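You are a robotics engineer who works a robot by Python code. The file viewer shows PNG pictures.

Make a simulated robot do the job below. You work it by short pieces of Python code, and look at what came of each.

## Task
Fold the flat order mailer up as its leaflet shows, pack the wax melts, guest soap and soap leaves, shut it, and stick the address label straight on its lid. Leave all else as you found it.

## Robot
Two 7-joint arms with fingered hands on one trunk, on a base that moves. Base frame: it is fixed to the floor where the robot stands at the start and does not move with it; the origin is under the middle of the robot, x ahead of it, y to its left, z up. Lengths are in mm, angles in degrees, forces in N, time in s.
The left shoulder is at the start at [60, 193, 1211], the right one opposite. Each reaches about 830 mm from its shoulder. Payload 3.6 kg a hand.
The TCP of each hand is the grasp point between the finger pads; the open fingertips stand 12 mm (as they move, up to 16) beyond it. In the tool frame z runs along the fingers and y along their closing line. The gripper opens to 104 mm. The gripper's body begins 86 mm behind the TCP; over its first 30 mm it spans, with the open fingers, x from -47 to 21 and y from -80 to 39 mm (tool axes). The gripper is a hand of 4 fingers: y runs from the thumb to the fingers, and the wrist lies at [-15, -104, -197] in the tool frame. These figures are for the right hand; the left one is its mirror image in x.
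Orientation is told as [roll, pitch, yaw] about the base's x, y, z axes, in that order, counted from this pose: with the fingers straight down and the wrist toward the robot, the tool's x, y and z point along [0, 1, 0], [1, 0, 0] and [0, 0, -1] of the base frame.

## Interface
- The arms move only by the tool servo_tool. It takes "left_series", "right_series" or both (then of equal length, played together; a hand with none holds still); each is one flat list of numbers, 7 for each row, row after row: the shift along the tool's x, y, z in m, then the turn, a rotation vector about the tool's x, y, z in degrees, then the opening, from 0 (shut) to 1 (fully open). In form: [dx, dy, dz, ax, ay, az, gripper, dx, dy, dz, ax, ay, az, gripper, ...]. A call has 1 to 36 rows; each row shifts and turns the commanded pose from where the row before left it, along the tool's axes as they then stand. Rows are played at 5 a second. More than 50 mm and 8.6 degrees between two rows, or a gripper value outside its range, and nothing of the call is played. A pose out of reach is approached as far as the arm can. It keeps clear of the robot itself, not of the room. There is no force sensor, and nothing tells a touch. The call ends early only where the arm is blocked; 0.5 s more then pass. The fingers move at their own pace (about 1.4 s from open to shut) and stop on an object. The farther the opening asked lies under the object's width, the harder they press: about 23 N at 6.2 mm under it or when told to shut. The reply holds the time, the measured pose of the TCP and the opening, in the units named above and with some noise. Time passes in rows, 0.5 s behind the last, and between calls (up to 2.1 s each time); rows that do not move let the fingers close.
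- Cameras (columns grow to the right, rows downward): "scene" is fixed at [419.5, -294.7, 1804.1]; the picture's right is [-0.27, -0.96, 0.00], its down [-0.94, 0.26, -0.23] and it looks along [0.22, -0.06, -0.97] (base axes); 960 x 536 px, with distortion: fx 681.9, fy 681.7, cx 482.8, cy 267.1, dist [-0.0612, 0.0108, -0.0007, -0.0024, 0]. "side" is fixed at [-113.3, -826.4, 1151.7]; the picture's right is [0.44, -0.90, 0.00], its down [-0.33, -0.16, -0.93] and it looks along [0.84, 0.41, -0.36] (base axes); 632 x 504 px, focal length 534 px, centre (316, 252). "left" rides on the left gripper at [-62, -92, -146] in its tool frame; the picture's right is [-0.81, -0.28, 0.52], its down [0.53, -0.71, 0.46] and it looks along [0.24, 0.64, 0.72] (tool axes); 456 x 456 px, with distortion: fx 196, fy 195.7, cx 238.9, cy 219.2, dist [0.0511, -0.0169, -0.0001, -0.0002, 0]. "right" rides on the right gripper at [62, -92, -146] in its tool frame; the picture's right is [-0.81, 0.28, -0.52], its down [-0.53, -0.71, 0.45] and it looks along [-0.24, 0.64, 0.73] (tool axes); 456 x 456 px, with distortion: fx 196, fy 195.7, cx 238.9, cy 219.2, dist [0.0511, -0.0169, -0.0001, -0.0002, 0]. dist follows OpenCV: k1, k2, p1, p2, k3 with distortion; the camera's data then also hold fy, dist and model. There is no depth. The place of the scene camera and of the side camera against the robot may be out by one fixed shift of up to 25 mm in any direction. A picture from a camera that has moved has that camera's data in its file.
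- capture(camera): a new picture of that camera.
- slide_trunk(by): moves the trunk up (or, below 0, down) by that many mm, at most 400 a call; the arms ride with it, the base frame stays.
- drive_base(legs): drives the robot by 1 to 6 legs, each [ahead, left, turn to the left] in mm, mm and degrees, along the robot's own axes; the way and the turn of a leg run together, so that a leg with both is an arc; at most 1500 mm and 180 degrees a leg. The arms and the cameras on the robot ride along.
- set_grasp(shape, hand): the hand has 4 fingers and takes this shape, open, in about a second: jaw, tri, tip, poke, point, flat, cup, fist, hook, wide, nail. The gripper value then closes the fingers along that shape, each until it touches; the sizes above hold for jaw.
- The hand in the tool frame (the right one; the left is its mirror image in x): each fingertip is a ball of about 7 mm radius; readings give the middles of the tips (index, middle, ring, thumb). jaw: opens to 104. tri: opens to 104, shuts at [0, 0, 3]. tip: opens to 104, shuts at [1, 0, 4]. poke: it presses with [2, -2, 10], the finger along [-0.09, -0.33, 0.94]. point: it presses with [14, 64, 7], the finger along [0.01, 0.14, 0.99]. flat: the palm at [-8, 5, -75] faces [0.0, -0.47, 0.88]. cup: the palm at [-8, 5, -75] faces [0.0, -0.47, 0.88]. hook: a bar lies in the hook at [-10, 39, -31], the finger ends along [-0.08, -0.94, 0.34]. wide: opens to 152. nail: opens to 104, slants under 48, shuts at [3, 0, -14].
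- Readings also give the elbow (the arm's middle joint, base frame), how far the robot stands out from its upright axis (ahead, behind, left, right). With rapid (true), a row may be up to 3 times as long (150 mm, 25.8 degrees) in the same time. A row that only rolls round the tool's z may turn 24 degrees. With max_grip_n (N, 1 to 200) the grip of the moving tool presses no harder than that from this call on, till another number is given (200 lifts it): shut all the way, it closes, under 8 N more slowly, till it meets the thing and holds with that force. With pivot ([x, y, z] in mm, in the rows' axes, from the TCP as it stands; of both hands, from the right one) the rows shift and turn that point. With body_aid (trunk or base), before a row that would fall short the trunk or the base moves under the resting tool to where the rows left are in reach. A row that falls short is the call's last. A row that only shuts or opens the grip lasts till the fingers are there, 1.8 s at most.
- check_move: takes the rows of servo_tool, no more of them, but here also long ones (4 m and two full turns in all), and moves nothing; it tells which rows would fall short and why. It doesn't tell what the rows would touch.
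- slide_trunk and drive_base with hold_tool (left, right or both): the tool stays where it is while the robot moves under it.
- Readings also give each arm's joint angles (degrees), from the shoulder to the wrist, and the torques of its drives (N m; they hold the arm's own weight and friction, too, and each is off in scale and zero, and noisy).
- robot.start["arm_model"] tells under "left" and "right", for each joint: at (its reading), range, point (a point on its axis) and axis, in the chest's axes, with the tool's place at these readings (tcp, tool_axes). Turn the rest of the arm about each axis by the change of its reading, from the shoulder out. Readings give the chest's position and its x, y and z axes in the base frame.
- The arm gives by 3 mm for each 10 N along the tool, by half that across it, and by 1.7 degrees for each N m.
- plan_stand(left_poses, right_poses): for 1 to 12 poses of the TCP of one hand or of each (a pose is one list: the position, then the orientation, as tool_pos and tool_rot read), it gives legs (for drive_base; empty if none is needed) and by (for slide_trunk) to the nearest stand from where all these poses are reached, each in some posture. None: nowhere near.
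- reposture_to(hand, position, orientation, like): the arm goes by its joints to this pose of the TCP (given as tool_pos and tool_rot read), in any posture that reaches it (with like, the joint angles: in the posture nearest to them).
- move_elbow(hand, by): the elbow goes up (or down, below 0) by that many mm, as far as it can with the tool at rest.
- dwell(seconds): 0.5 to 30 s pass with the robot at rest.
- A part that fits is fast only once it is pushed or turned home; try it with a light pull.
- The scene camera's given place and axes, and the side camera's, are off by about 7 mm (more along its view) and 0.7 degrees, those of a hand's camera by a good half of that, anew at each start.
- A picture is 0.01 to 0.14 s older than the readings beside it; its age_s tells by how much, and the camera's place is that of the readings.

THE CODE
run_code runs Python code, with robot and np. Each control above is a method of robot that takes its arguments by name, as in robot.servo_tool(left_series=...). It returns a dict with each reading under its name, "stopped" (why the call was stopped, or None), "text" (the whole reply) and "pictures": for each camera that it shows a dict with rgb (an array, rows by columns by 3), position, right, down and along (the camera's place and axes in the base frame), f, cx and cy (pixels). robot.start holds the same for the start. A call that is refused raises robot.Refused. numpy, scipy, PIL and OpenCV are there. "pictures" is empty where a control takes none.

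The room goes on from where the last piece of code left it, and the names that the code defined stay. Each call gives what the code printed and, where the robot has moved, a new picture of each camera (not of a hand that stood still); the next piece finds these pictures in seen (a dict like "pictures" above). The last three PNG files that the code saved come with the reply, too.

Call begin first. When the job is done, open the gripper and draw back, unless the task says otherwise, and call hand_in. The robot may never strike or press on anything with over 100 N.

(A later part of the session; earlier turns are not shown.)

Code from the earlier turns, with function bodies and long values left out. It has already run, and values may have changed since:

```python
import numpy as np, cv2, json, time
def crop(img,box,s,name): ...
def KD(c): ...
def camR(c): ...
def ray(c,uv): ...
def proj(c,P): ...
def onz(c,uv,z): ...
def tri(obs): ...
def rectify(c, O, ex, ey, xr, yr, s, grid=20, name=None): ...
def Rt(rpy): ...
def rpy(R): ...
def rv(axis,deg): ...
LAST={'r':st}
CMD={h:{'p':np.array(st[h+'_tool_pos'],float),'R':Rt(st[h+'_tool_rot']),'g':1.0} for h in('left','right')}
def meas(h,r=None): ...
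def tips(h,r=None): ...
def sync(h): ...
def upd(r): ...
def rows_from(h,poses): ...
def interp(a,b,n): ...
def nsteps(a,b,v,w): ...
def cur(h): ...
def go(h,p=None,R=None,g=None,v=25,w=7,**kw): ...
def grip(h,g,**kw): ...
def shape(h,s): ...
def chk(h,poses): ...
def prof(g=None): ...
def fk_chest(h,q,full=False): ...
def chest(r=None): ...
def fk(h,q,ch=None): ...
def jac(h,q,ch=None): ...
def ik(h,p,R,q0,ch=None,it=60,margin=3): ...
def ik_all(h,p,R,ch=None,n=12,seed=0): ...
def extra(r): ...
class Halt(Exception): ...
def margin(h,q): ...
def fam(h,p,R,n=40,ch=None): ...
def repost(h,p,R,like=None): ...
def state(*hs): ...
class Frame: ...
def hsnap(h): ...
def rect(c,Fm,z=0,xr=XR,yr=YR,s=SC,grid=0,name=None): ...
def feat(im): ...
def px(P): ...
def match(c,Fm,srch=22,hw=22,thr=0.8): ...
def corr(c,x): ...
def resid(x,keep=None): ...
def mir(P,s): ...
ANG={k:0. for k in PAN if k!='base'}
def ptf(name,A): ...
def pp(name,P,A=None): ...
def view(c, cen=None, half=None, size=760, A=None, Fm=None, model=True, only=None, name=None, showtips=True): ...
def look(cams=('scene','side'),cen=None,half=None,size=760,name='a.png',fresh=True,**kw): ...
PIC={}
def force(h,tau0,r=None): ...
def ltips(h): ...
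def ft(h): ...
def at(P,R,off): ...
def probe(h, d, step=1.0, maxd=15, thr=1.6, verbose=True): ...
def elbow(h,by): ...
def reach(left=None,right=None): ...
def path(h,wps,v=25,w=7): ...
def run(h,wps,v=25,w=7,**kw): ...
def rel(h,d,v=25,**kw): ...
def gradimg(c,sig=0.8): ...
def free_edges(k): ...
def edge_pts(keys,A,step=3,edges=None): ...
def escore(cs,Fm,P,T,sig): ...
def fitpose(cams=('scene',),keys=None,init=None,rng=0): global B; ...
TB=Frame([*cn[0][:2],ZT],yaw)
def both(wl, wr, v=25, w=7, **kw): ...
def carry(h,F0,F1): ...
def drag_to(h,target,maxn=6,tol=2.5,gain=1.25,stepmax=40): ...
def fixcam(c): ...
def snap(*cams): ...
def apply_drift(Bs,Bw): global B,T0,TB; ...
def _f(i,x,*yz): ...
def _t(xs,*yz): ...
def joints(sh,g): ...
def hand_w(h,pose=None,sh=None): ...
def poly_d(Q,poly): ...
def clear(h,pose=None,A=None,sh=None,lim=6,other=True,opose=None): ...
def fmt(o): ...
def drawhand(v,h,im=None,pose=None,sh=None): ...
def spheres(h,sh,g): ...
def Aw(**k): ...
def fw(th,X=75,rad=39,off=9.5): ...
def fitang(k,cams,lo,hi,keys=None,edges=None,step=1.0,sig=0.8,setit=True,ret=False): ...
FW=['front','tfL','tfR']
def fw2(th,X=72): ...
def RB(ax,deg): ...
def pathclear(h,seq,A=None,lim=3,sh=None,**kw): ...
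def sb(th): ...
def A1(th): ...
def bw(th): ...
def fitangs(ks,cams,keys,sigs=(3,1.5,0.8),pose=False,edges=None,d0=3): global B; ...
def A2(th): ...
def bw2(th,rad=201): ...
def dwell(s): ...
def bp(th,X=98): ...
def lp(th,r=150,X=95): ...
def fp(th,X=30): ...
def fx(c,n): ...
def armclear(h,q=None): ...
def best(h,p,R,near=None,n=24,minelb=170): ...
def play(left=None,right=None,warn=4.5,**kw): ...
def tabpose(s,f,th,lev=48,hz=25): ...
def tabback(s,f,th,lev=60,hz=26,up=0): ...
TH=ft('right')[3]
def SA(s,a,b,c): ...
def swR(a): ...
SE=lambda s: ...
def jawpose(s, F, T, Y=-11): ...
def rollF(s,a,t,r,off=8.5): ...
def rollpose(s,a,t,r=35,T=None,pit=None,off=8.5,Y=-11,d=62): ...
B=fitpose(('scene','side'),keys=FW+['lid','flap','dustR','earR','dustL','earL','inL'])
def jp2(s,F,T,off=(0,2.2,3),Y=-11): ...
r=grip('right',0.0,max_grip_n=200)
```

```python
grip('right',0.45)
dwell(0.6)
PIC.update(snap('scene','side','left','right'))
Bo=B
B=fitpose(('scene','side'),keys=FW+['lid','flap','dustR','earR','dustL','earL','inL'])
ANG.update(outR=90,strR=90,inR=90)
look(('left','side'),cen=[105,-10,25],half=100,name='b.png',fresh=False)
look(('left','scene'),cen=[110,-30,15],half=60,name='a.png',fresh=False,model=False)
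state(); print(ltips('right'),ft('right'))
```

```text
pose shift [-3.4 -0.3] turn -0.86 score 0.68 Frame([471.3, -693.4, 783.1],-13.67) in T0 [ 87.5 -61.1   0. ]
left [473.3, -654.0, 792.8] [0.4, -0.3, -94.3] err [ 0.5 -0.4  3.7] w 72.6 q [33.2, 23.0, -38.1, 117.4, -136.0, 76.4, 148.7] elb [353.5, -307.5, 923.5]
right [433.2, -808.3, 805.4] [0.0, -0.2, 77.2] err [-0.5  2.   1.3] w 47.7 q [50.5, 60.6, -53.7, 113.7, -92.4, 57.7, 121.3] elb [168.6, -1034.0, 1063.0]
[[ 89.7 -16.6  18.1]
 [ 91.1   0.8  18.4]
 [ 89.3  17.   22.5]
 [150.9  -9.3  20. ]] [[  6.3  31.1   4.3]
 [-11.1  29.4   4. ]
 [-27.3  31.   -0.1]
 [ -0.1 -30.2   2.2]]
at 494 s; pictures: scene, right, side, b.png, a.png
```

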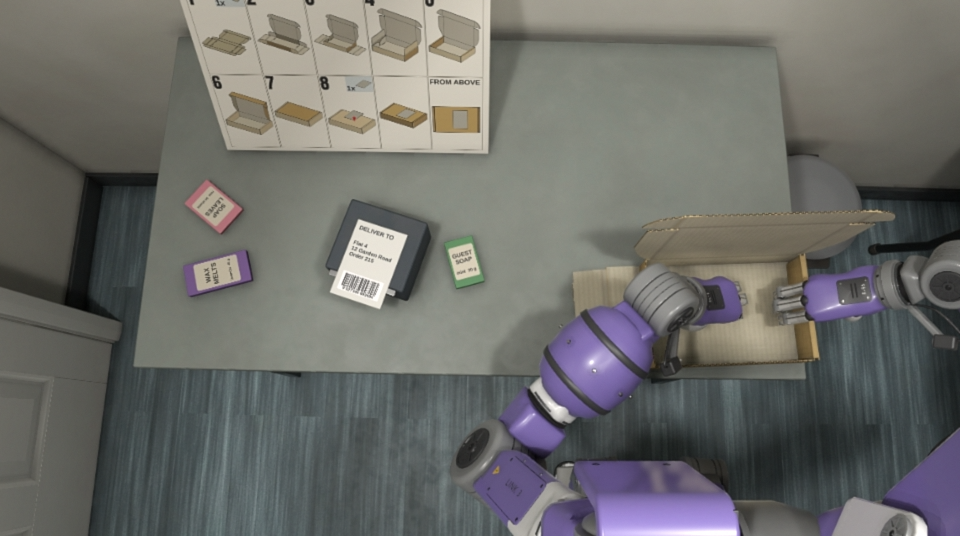

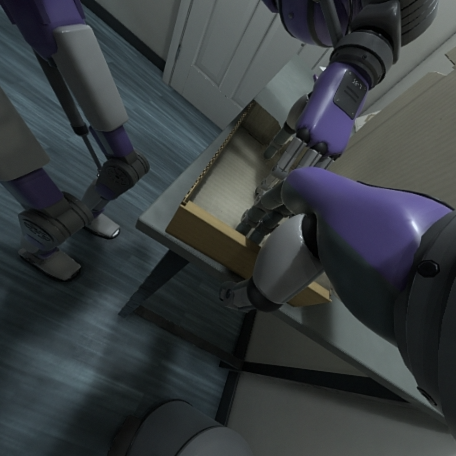

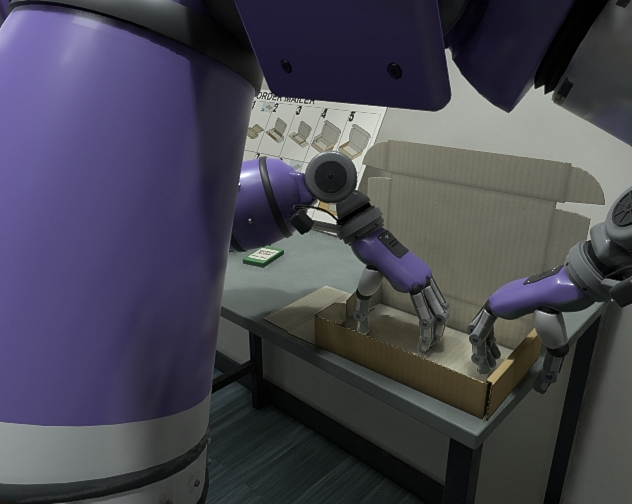

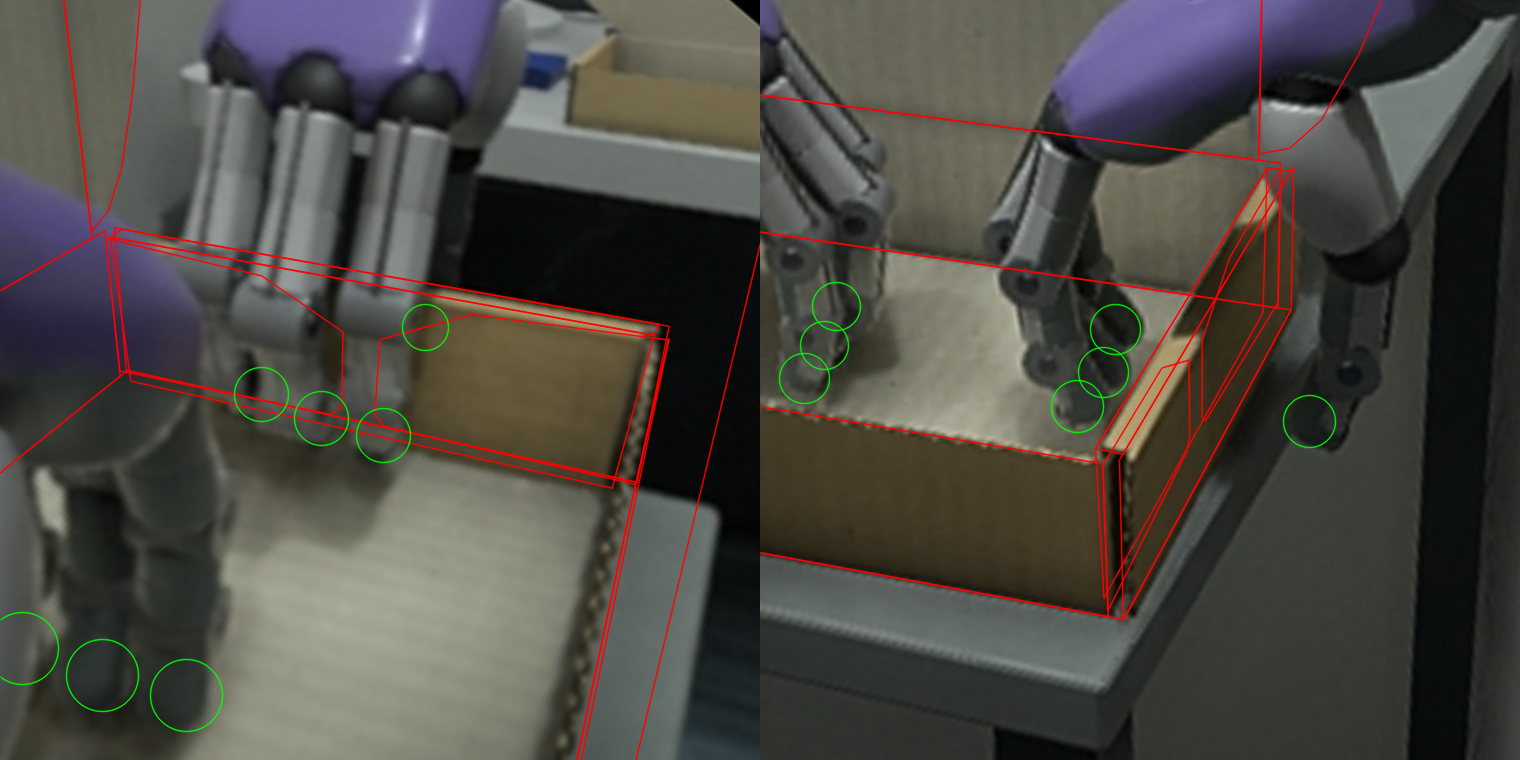

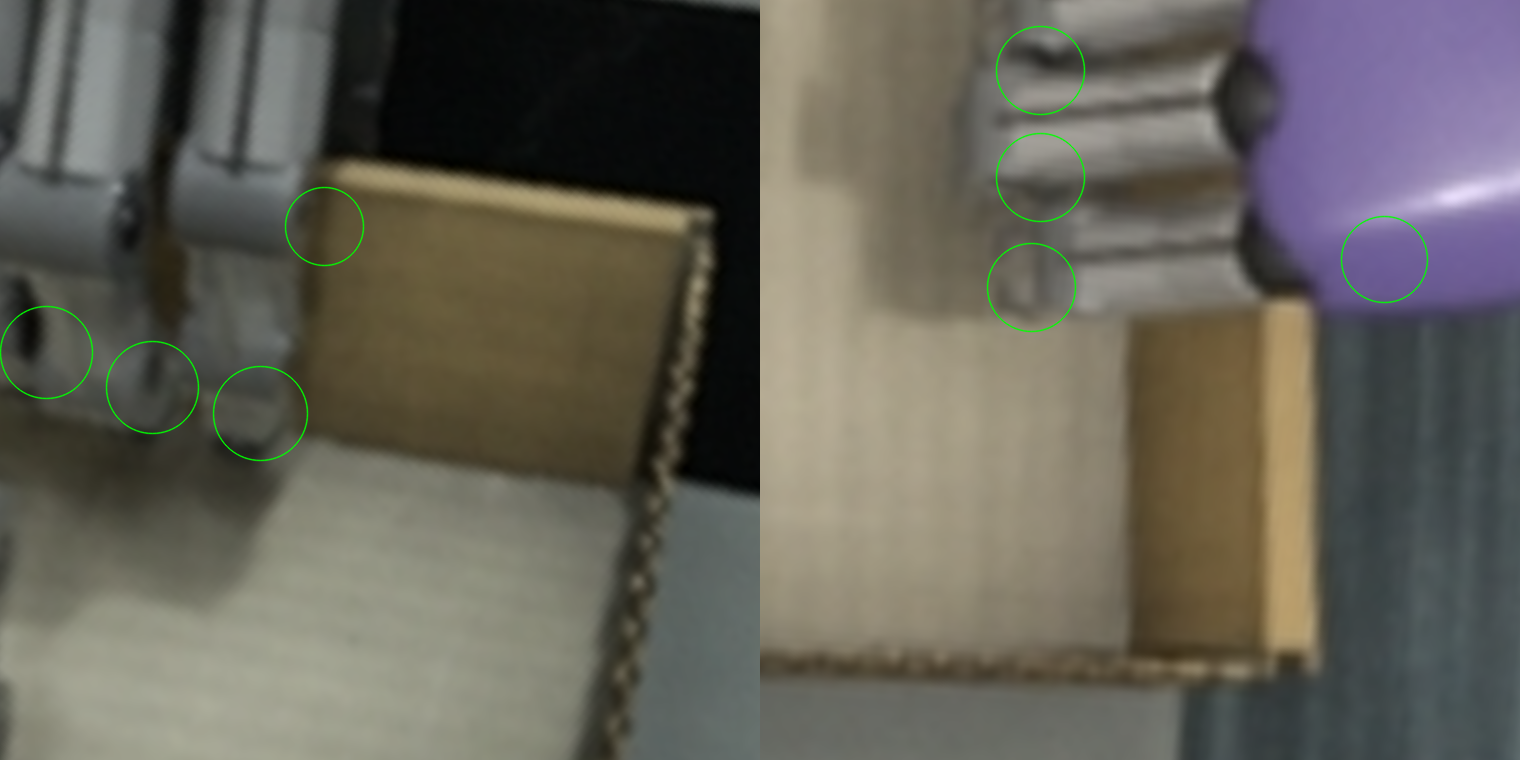

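```python
print(TB.L(B.O),B.yaw-TB.yaw)
q=np.array(LAST['r']['left_joint angles'])
wps=[(B.W([-45,-8,25]),None),(B.W([-55,-8,75]),B.R(-80,-8)),(B.W([-150,-30,110]),B.R(-80,-20))]
print(pathclear('left',path('left',wps),lim=6))
run('left',wps,v=20)
shape('left','nail'); grip('left',0.44)
state(); print(ft('left'),armclear('left'))
```

```text
[-128.2   95.6    0. ] 2.6902999286721325

left [478.1, -539.8, 894.0] [0.1, -19.8, -93.6] err [0.5 0.7 0.9] w 46.4 q [12.4, 43.5, -4.9, 132.4, -96.3, 65.9, 131.6] elb [300.9, -181.2, 983.5]
right [433.3, -809.9, 805.5] [0.0, -0.2, 77.2] err [-0.4  0.4  1.4] w 47.5 q [50.6, 60.7, -53.6, 113.8, -92.4, 57.8, 121.4] elb [168.6, -1034.0, 1063.0]
[[ -0.9  29.  -13.1]
 [  9.3  -3.3 -46.8]
 [ 25.1  -6.1 -54.9]
 [ -1.6 -31.2 -14.2]] {'printer': 152.0, 'leaflet': 264.0, 'table': 165.0, 'wall': 482.0}
at 499 s; pictures: scene, left, side
```

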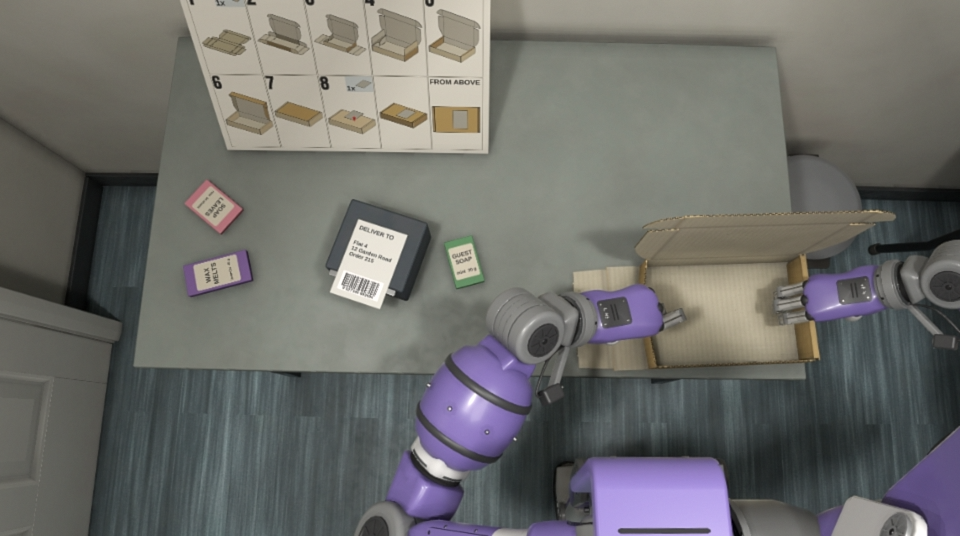

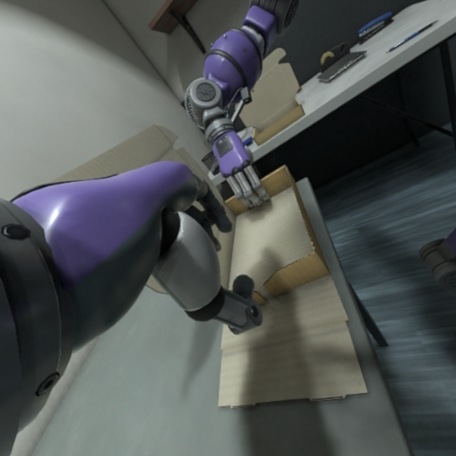

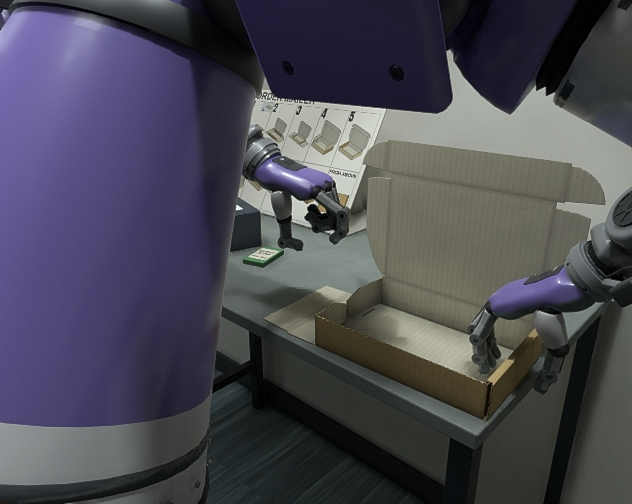

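```python
go('right',B.W([119.5,-9,22]),B.R(90,0),v=5)
grip('right',0.15)
grip('right',0.0,max_grip_n=12); dwell(0.6)
print(ltips('right'))
PIC.update(snap('scene','side','left','right'))
B=fitpose(('scene','side','left'),keys=FW+['lid','flap','dustR','earR','dustL','earL','inL'])
d=TB.M@np.array([0,-40,0])
go('right',CMD['right']['p']+d,v=5)
PIC.update(snap('scene','side','left','right'))
B=fitpose(('scene','side','left'),keys=FW+['lid','flap','dustR','earR','dustL','earL','inL'],init=Frame(B.O+d,B.yaw))
print(TB.L(B.O),B.yaw-TB.yaw)
look(('scene','left'),cen=[-60,0,20],half=220,name='a.png',fresh=False)
state()
```

```text
[[109.8 -13.9  17.9]
 [110.6   1.3  17.4]
 [111.8  19.4  22.3]
 [128.7  -8.1  18.1]]
pose shift [ 0.7 10.6] turn -5.35 score 1.04 Frame([481.5, -696.5, 783.1],-19.02) in T0 [ 86.6 -50.5   0. ]
pose shift [-0.2  3. ] turn -1.64 score 1.10 Frame([446.0, -686.1, 783.1],-20.66) in T0 [ 90.3 -87.3   0. ]
[-128.    69.2    0. ] -4.296280572975867
left [478.0, -539.8, 894.0] [0.1, -19.8, -93.6] err [0.4 0.7 0.9] w 45.0 q [12.4, 43.5, -4.9, 132.4, -96.3, 65.9, 131.5] elb [300.9, -181.2, 983.5]
right [397.0, -795.5, 804.5] [-0.4, 0.0, 76.1] err [ 1.1  0.6 -0.6] w 2.7 q [45.5, 65.5, -54.1, 121.9, -96.5, 52.6, 126.4] elb [145.7, -1039.4, 1078.4]
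at 505 s; pictures: scene, right, side, a.png
```

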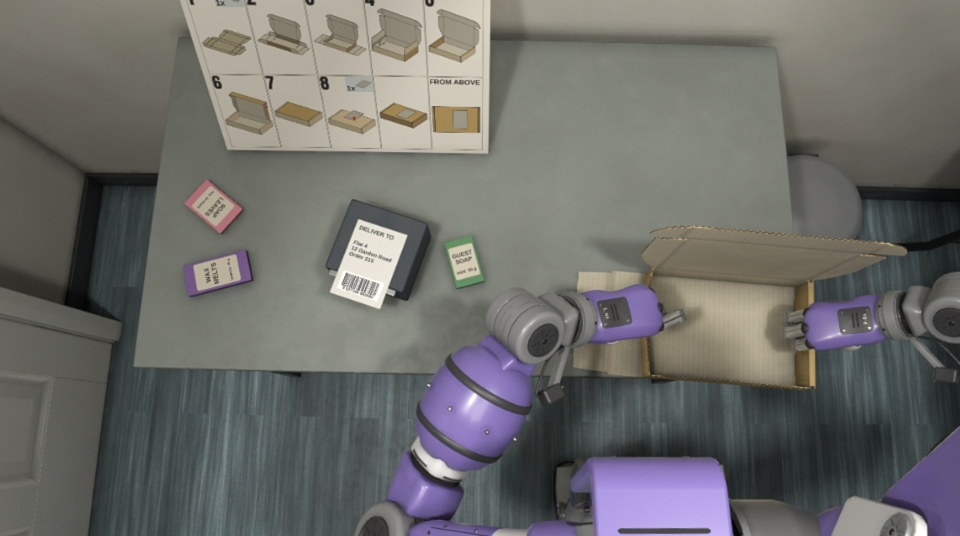

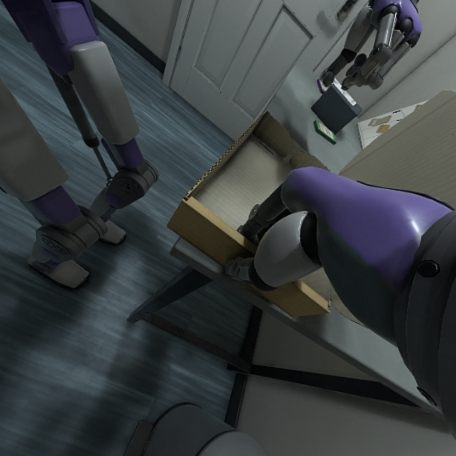

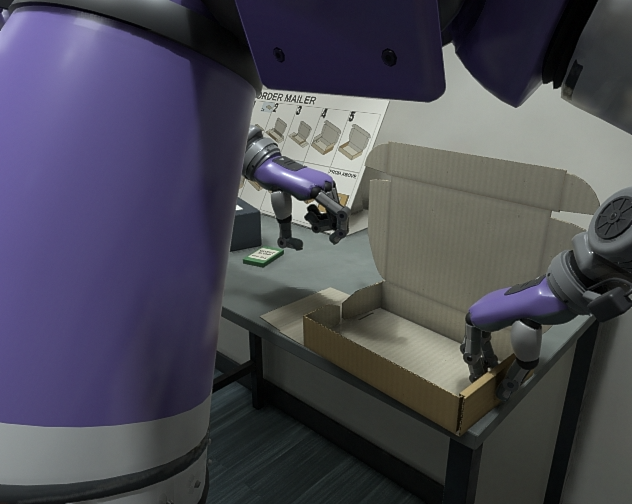

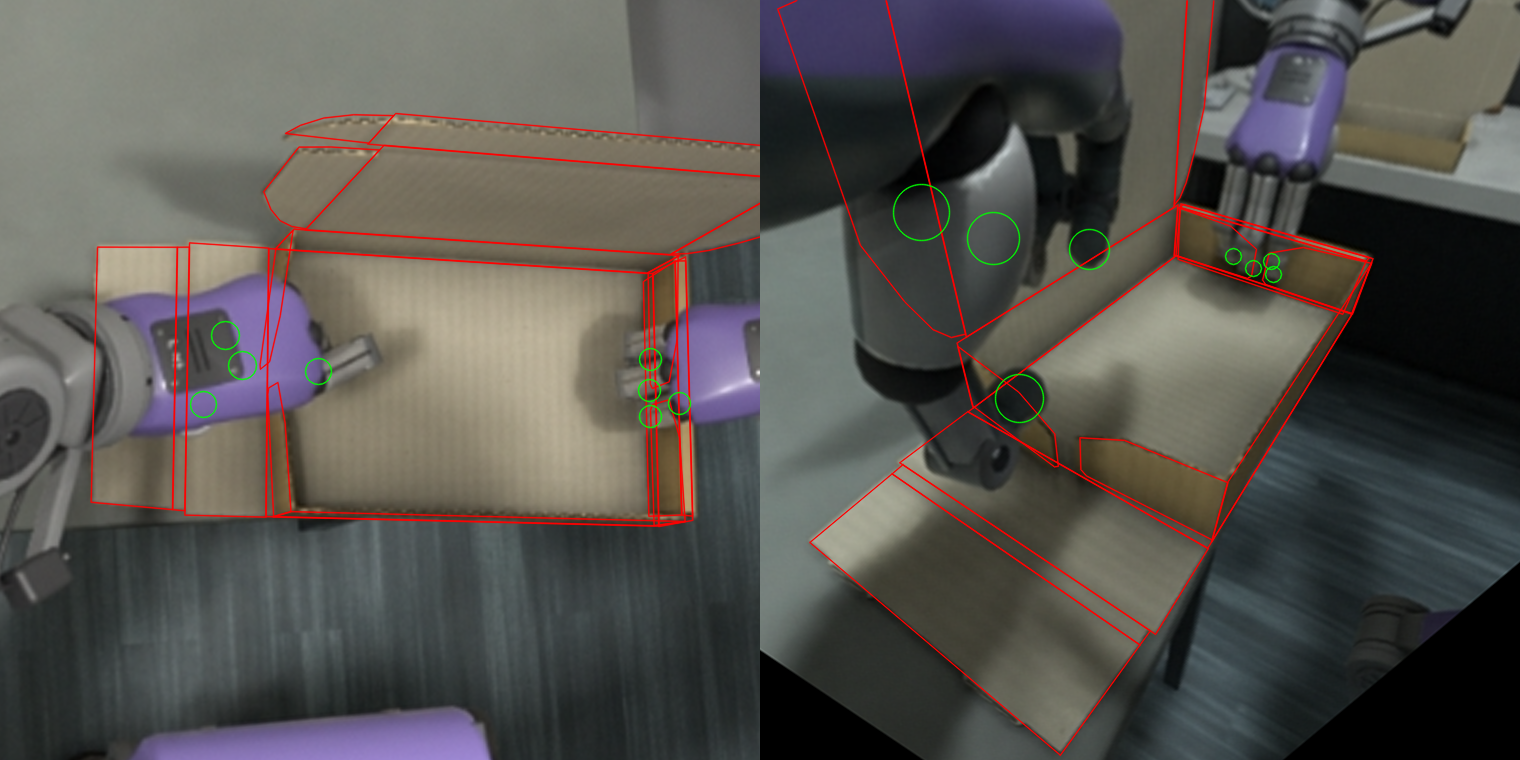

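```python
KB=FW+['lid','flap','dustR','earR','dustL','earL','inL']
def refit(cams=('scene','side','left','right'),keys=None,init=None,rng=0,use=('scene','side')):
    global B
    PIC.update(snap(*cams)); B=fitpose(use,keys=keys or KB,init=init,rng=rng); print('  TB',TB.L(B.O)[:2],'yaw %.1f'%(B.yaw-TB.yaw))
def turned(F,P,a):
    Rz=rv([0,0,1],a); return Frame(P+Rz@(F.O-P),F.yaw+a)
P=CMD['right']['p'].copy()
go('right',R=rv([0,0,1],8)@CMD['right']['R'],w=1.5,max_grip_n=18)
refit(init=turned(B,P,5),rng=12,use=('scene','side','left'))
print(TB.L(B.W([[-213,-73,0],[-122,-79,0],[122,-79,0]])))
state('right');print(ltips('right'))
```

```text
pose shift [  0.4 -13.1] turn 6.13 score 1.18 Frame([423.5, -679.0, 783.1],-9.53) in T0 [  92.2 -110.8    0. ]
  TB [-128.5   45.7] yaw 6.8
[[-331.3  -52.1    0. ]
 [-240.2  -47.3    0. ]
 [   2.   -18.2    0. ]]
right [397.0, -795.4, 804.4] [-0.3, 0.2, 84.1] err [ 1.1  0.7 -0.7] w 1.1 q [48.0, 63.3, -54.7, 119.8, -93.4, 58.4, 118.6] elb [156.5, -1039.2, 1068.6]
[[111.6 -14.9  16.3]
 [110.4   3.3  17.2]
 [110.7  19.4  20.7]
 [129.6  -5.7  17.6]]
at 506 s; pictures: scene, right, side
```

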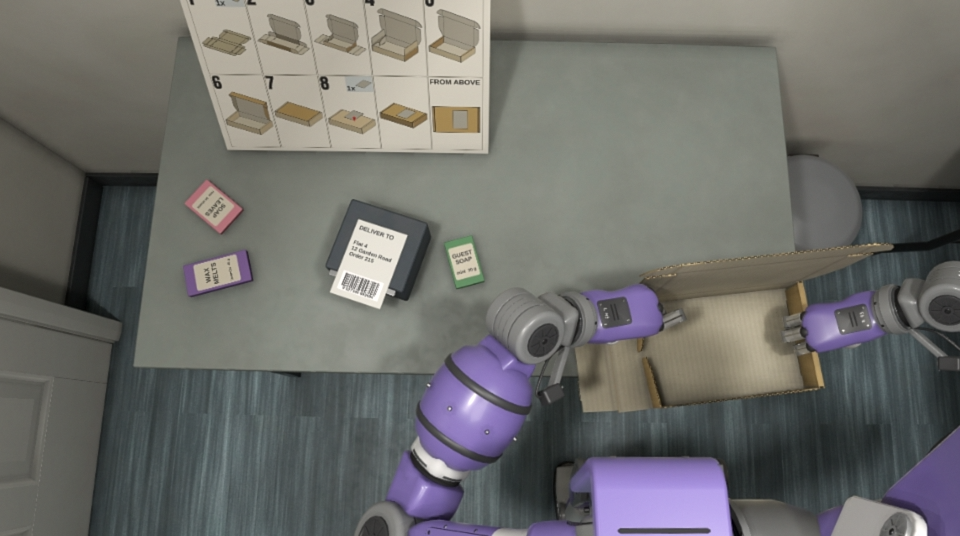

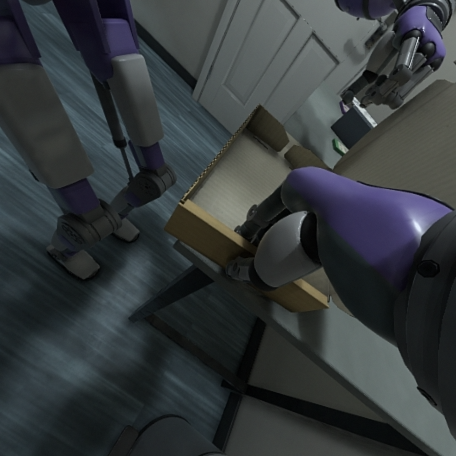

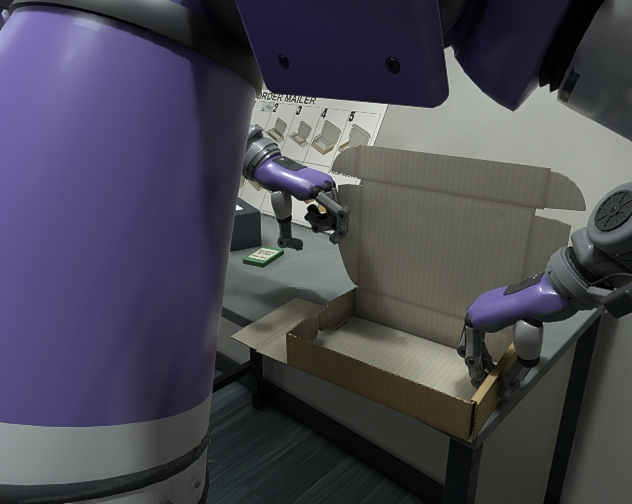

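```python
print(fmt(clear('left',lim=25)))
go('right',R=rv([0,0,1],-3)@CMD['right']['R'],w=1.5)
grip('right',0.45,max_grip_n=200)
refit(init=turned(B,P,-3),rng=6,use=('scene','side','left'))
print(TB.L(B.W([[-213,-73,0],[-122,-79,0],[122,-79,0]])))
THL=TH*np.array([-1,1,1])
def swL(a,Y=None,t=None,r=36.5,pit=None):
    Y=np.interp(a,[0,18,45],[-58,-58,-15]) if Y is None else Y
    t=min(a*0.4,7)+min(a*0.3,5) if t is None else t
    A=SA(-1,a,t*0.58,t*0.42); R=B.R(-86,np.interp(a,[0,40,95],[-25,-18,-8]) if pit is None else pit)
    return (at(pp('inL',(-176.5-r,Y,-9.5),A),R,THL),R,0.44),A
ql=np.array(LAST['r']['left_joint angles'])
for a in (0,10,20,40,60,80,93):
    ps,A=swL(a); q=ik('left',ps[0],ps[1],ql)
    print(a,B.L(ps[0]),fmt(clear('left',ps,A,'nail',lim=6,other=False)),q)
qr=np.array(LAST['r']['right_joint angles'])
print(ik('right',B.W([45,5,6]),B.R(84,0.5),qr))
```

```text
dustL/palm:7.9, earL/palm:8.1, dustL/ring.0:14.2, dustL/ring.1:15.8, earL/ring.0:20.9, dustL/ring.2:23.9, lid/ring.0:24.3
pose shift [ 1.  -3.3] turn 1.65 score 1.17 Frame([426.2, -680.8, 783.1],-10.87) in T0 [  92.8 -107.6    0. ]
  TB [-127.5   48.8] yaw 5.5
[[-332.5  -44.3    0. ]
 [-241.4  -41.5    0. ]
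 [   1.5  -18.2    0. ]]
0 [-178.9  -54.1   -9.9] inL/thumb.tip:0.3, inL/thumb.2:1.0, inL/thumb.1:3.7 (array([ -8.7,  38.6,  -2.7, 117.6, -85.4,  59.6,  92.8]), np.float64(0.0636955067701524))
10 [-179.2  -54.1   10. ] inL/thumb.tip:-0.0, inL/thumb.2:2.3 (array([ -9.9,  40.6,  -1.3, 122.9, -88. ,  59.2,  98.9]), np.float64(0.46618094530206966))
20 [-174.9  -50.9   28.1] inL/thumb.tip:-0.3, inL/thumb.2:3.3 (array([ -9.2,  42. ,  -1. , 127.2, -91.2,  59.3, 105.5]), np.float64(0.15473531721435144))
40 [-159.5  -19.1   53.7] inL/thumb.tip:-0.7, inL/thumb.2:4.3 (array([  1.5,  43.1,  -5.5, 130.2, -97.9,  62.7, 119.5]), np.float64(0.12780389384314686))
60 [-135.6  -11.2   72.3] inL/thumb.tip:-0.9, inL/thumb.2:4.9 (array([   9.9,   42.5,  -12. ,  134.4, -106.3,   66.2,  132.2]), np.float64(0.1190978133835912))
80 [-106.3  -11.2   81.3] inL/thumb.tip:-1.1, inL/thumb.2:5.1 (array([  18.2,   39.8,  -20.9,  137.1, -115.7,   70.7,  143.5]), np.float64(0.02830310577747255))
93 [-86.  -11.2  81.4] inL/thumb.tip:-1.2, inL/thumb.2:5.1 (array([  23.1,   36.5,  -26.8,  137.3, -121.8,   74.3,  149. ]), np.float64(0.08235822505246633))
(array([  47.8,   52.2,  -58.4,  121.1, -112.5,   55.9,  142.5]), np.float64(0.034180113231307326))
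at 509 s; pictures: scene, right, side
```

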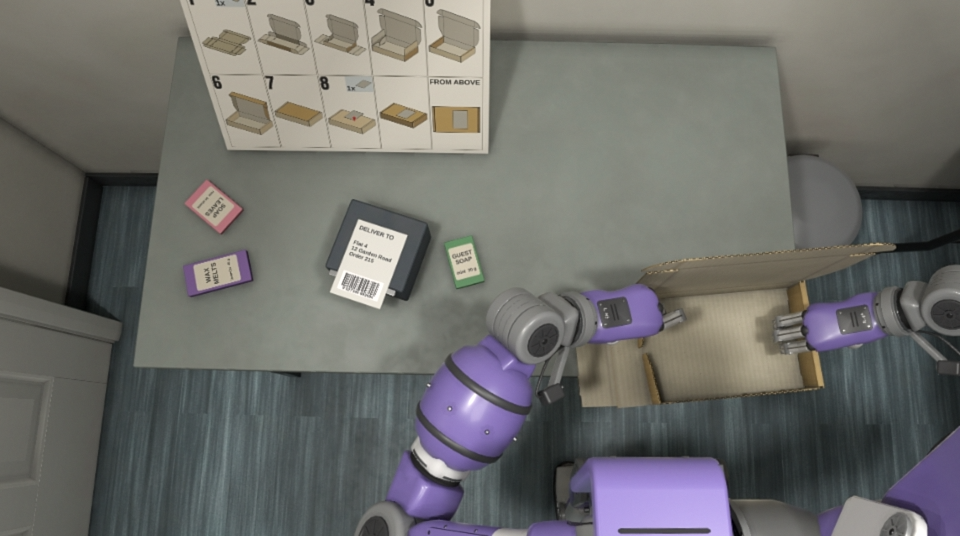

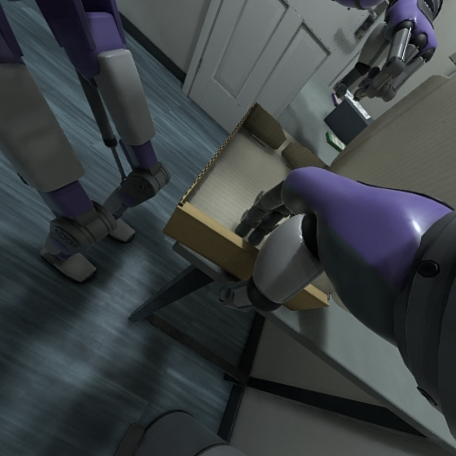

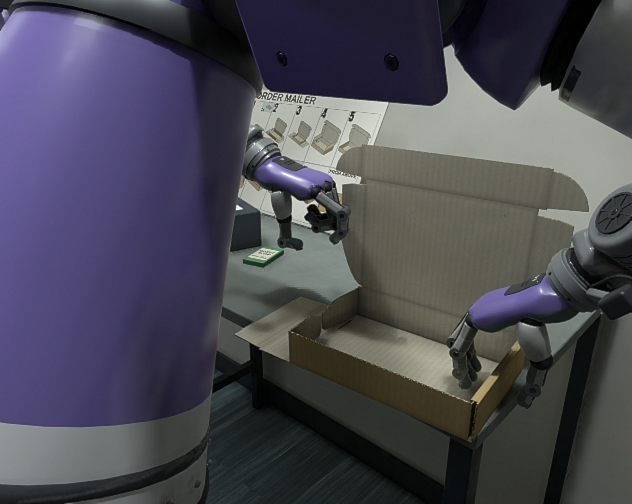

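```python
ps,A=swL(0)
wl=[(B.W([-215,-45,95]),B.R(-86,-25)),(ps[0]+B.M@np.array([-35,0,45]),ps[1])]
print(pathclear('left',path('left',wl),lim=8))
run('left',wl,v=20)
Rr=B.R(84,0.5)
wr=[(B.W([120,-9,72]),B.R(88,-3)),(B.W([53,3,72]),B.R(84,-3),0.6),(B.W([53,5,15]),Rr,0.6)]
print(pathclear('right',path('right',wr),lim=6))
run('right',wr,v=18)
t0=np.array(LAST['r']['right_joint torques'])
go('right',B.W([53,5,5.5]),v=3)
print(force('right',t0)@B.M, ltips('right'))
refit(use=('scene','side','left'))
state()
```

```text
base/middle.tip:3.2, base/index.tip:3.6, table/middle.tip:4.7, base/thumb.tip:4.8, table/index.tip:5.1
  [right off by [-2.   0.8  4.8] mm, 0.5 deg; joint 4 margin 22]
[ 1.9 -1.6 -8.8] [[12.7  3.9  6.8]
 [14.5 21.3  6.9]
 [15.1 37.6  9. ]
 [90.   0.7  6.5]]
pose shift [ 0.3 -0.2] turn 0.06 score 1.16 Frame([425.9, -681.1, 783.1],-10.82) in T0 [  93.2 -107.7    0. ]
  TB [-127.1   48.6] yaw 5.5
left [411.8, -459.1, 819.1] [-0.3, -25.0, -96.6] err [-1.6  1.4  0.9] w 45.0 q [-14.6, 40.2, 10.0, 123.5, -80.5, 66.2, 95.6] elb [194.8, -157.2, 1010.4]
right [422.2, -732.0, 793.4] [-0.2, 0.1, 72.9] err [1.1 1.8 4.8] w 61.1 q [48.3, 53.6, -58.2, 121.6, -111.1, 55.2, 142.0] elb [181.8, -1013.3, 1029.7]
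at 514 s; pictures: scene, right, left, side
```

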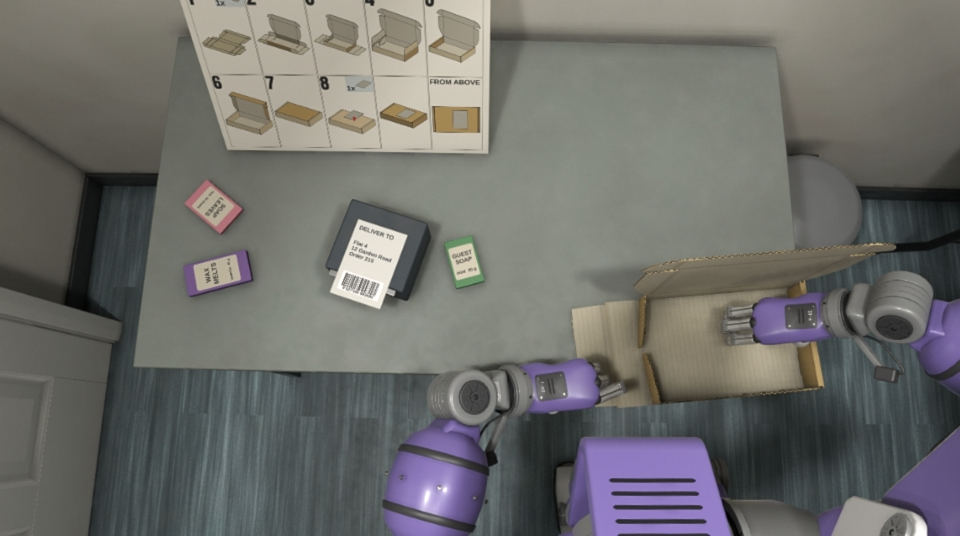

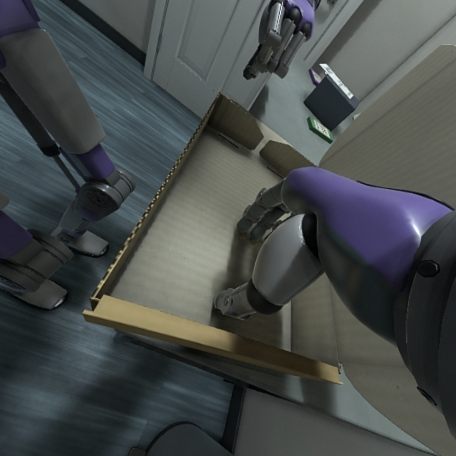

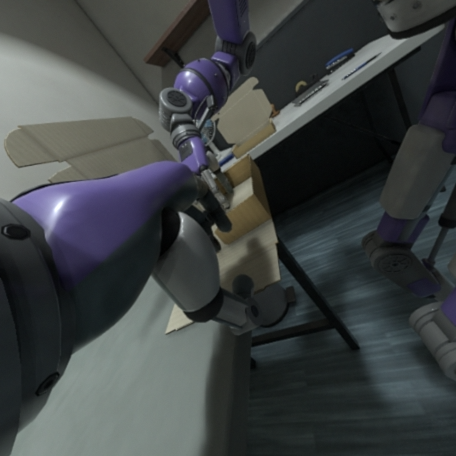

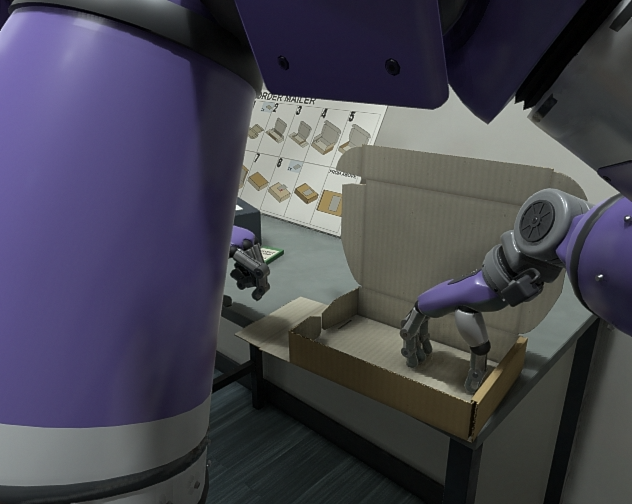

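```python
go('right',B.W([53,5,4.5]),B.R(84,1.0),v=3)
ps,A=swL(0)
wl=[(ps[0]+B.M@np.array([-33,0,-3]),ps[1]),(ps[0]+B.M@np.array([-2,0,-3]),ps[1])]
print(pathclear('left',path('left',wl),lim=6))
run('left',wl,v=12)
print(ltips('left'))
def swL2(a,**k): return swL(a,pit=np.interp(a,[0,40,95],[-25,-22,-18]),**k)
seq=[swL2(a)[0] for a in (0,6,12,18,27,36,45)]
run('left',seq,v=8,w=4)
ANG.update(outL=43,strL=5,inL=3)
KB=FW+['lid','flap','dustR','earR','dustL','earL']
refit(use=('scene','side','right'))
fitangs(['outL','strL'],('left','right','scene'),['inL'],edges=SE(-1))
look(('left','right'),cen=[-140,0,40],half=130,name='b.png',fresh=False)
state()
```

```text
[right off by [-3.8  0.   4.8] mm, 0.9 deg; joint 4 margin 22]
inL/thumb.tip:3.3, inL/thumb.2:4.0, inL/index.tip:5.0, strL/index.tip:5.0, outL/index.tip:5.0, inL/thumb.1:5.9
[[-159.8  -53.3   11.9]
 [-205.1  -45.9   29.2]
 [-212.2  -30.6   35.3]
 [-216.5  -57.3  -11.4]]
pose shift [3.4 1. ] turn 1.18 score 0.79 Frame([426.3, -684.6, 783.1],-9.63) in T0 [  96.4 -106.     0. ]
  TB [-123.8   50. ] yaw 6.7
{'outL': 38.0, 'strL': 32.1} score 0.45 
left [443.6, -527.1, 847.2] [0.0, -21.7, -96.7] err [-0.3  0.7  2.3] w 44.2 q [2.1, 39.0, -2.3, 128.9, -94.6, 66.2, 116.7] elb [251.7, -182.7, 972.4]
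right [421.9, -732.0, 793.9] [-0.5, 0.1, 73.0] err [1.  2.1 6.3] w 62.2 q [48.2, 53.7, -58.2, 121.8, -111.5, 55.1, 142.2] elb [181.8, -1012.0, 1027.7]
at 521 s; pictures: scene, left, side, b.png
```

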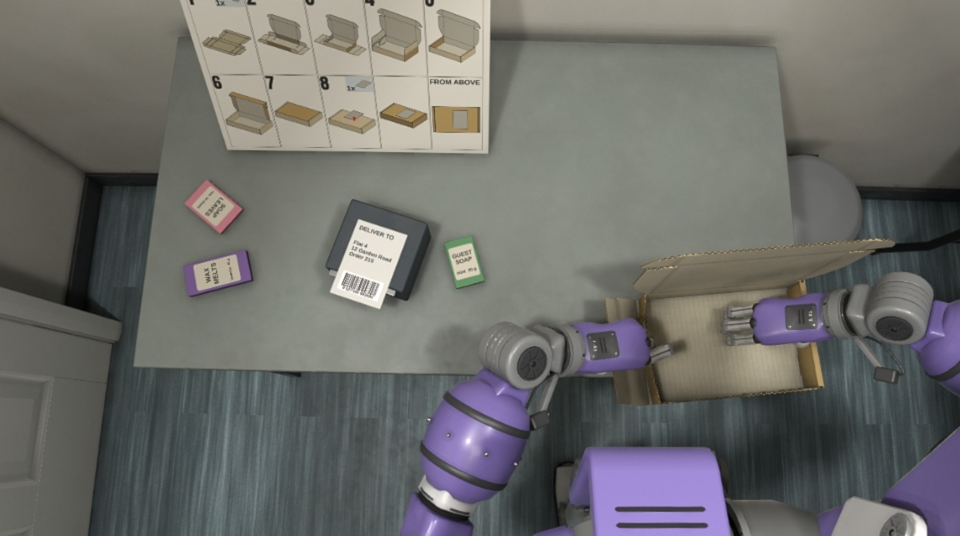

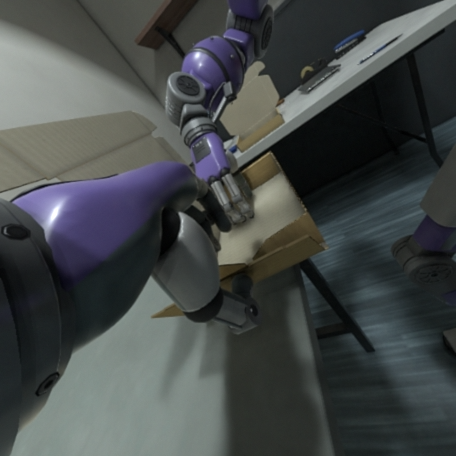

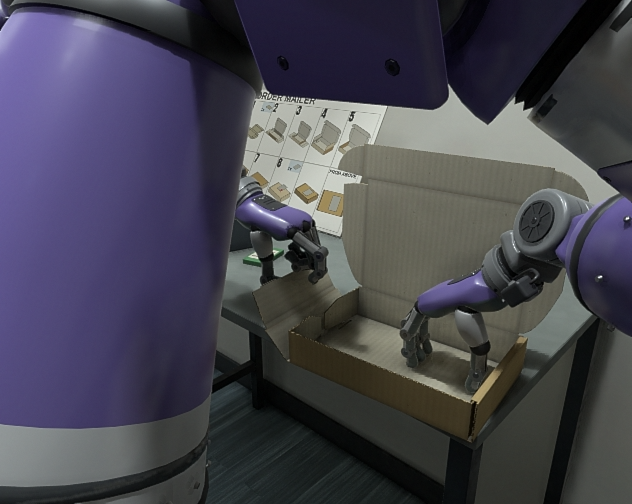

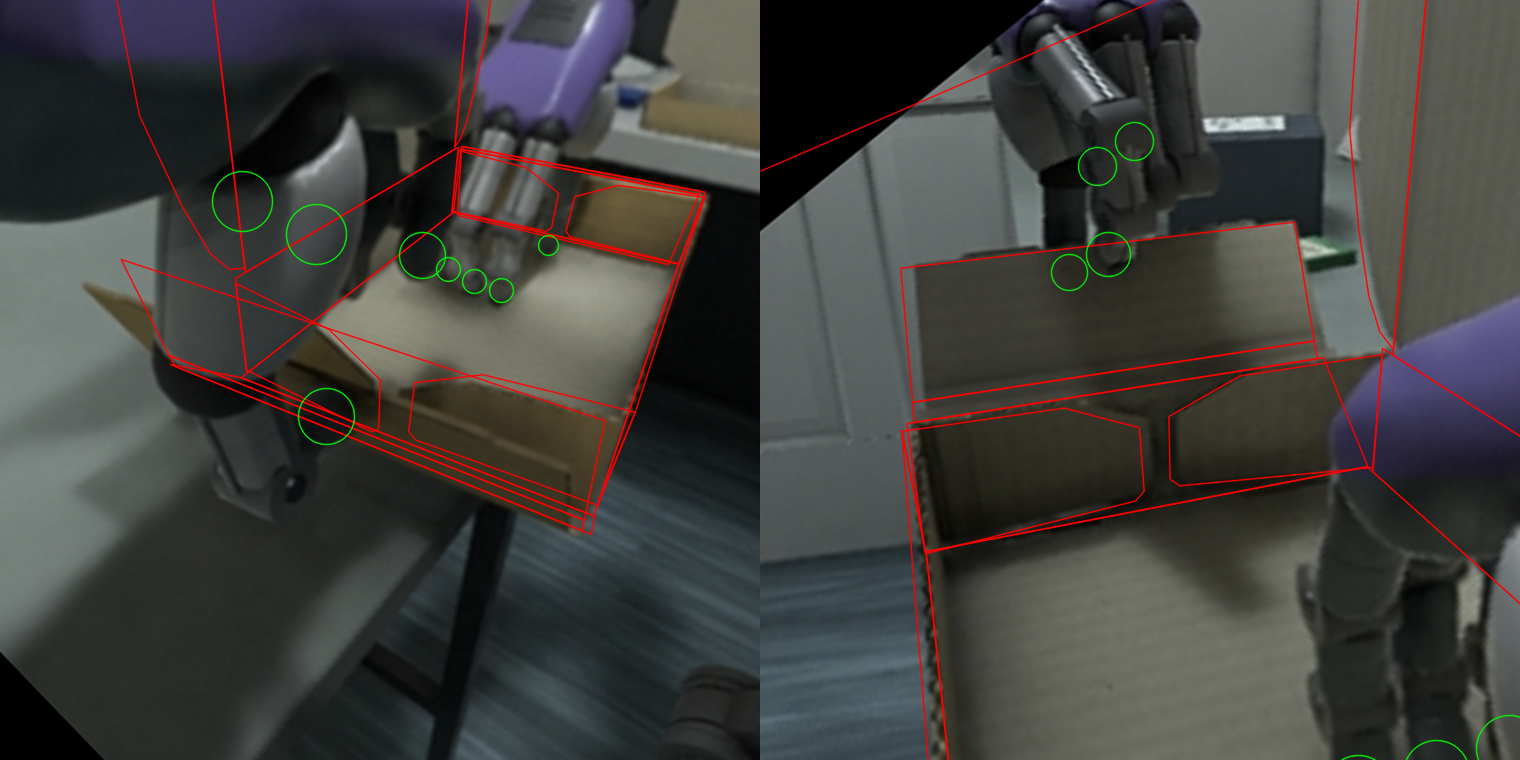

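```python
B=Frame([425.9,-681.1,783.1],-10.82)
ANG.update(outL=43,strL=5,inL=3)
B=fitpose(('scene','side','right','left'),keys=['front','outR','strR','base'])
fitangs(['back','lid'],('scene','side','left','right'),['back','lid','flap','dustR','earR','dustL','earL'])
fitangs(['outL','strL'],('left','right','side','scene'),['inL'],edges=SE(-1))
look(('left','right'),cen=[-120,0,40],half=130,name='b.png',fresh=False)
look(('scene','side'),cen=[0,0,80],half=220,name='a.png',fresh=False)
```

```text
pose shift [7.2 0.9] turn -0.28 score 2.01 Frame([425.5, -688.3, 783.1],-11.10) in T0 [ 100.1 -105.4    0. ]
{'back': 75.8, 'lid': 14.5} score 0.72 
{'outL': 46.1, 'strL': -0.3} score 0.65
at 521 s; pictures: b.png, a.png
```

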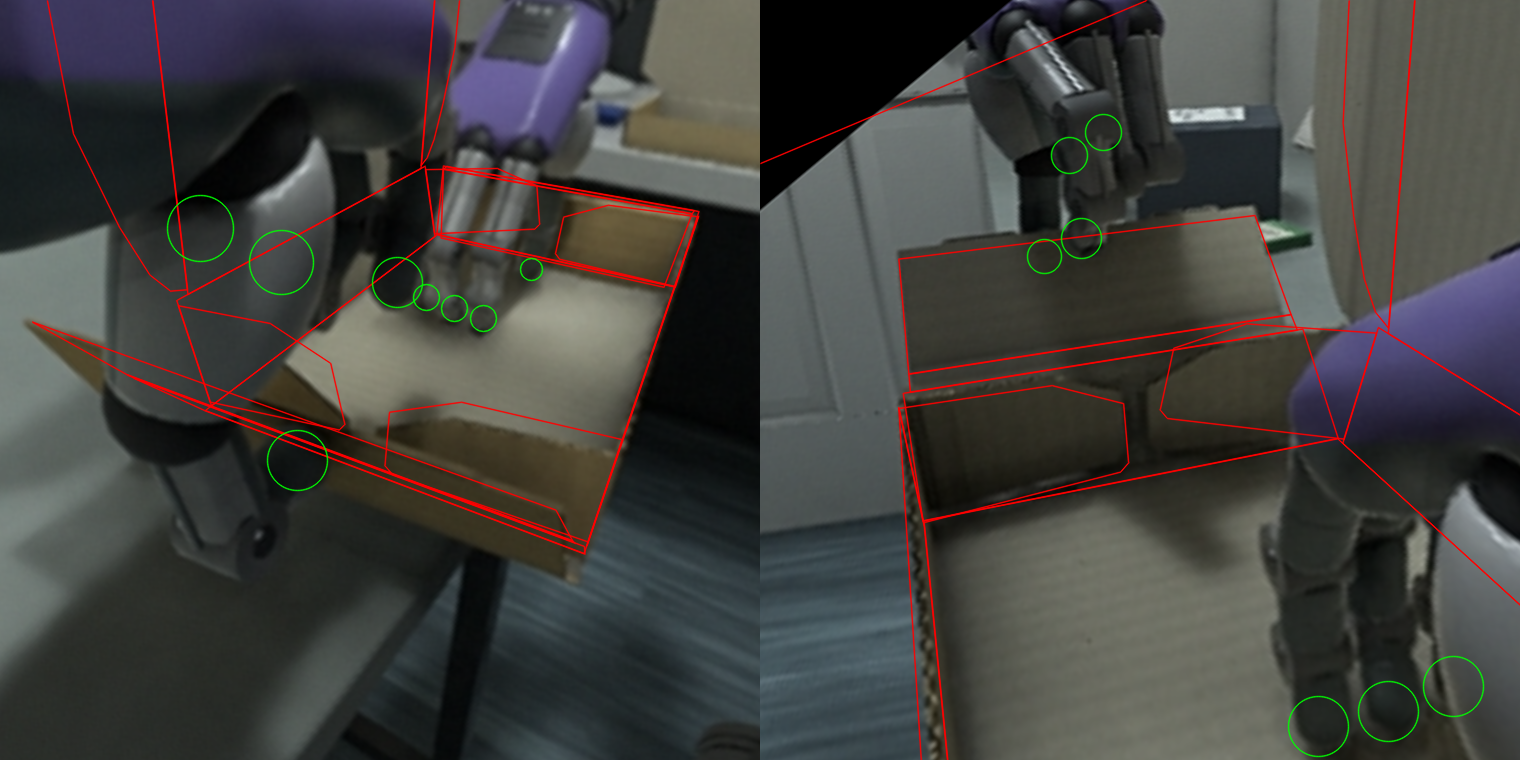

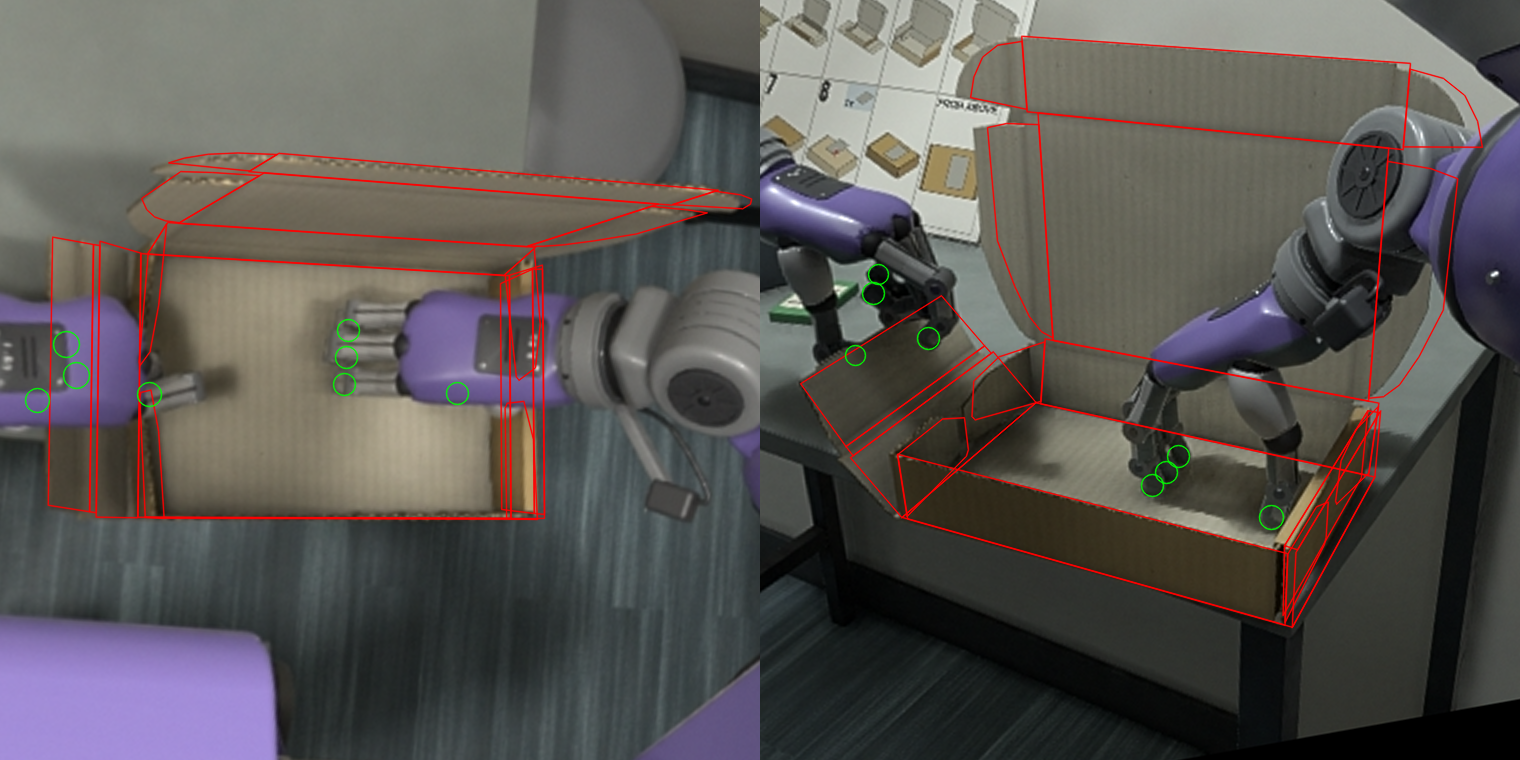

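```python
B=Frame([425.9,-681.1,783.1],-10.82)
ANG.update(outL=43,strL=5,inL=3,back=89,lid=-0.5)
fitang('back',('scene','side','left','right'),80,95,keys=['back','lid','flap','dustR','earR','dustL','earL'],step=0.5)
fitangs(['outL','strL'],('left','right','side','scene'),['inL'],edges=SE(-1),sigs=(1.5,0.8),pose=False)
look(('left','right'),cen=[-120,0,40],half=130,name='b.png',fresh=False)
look(('scene','side'),cen=[0,0,80],half=220,name='a.png',fresh=False)
```

```text
back = 88.0  by cam: [('scene', 88.0, 0.41), ('side', 89.0, 0.43), ('left', 87.5, 0.11), ('right', 94.5, 0.05)]
{'outL': 41.6, 'strL': 14.2} score 0.88
at 521 s; pictures: b.png, a.png
```

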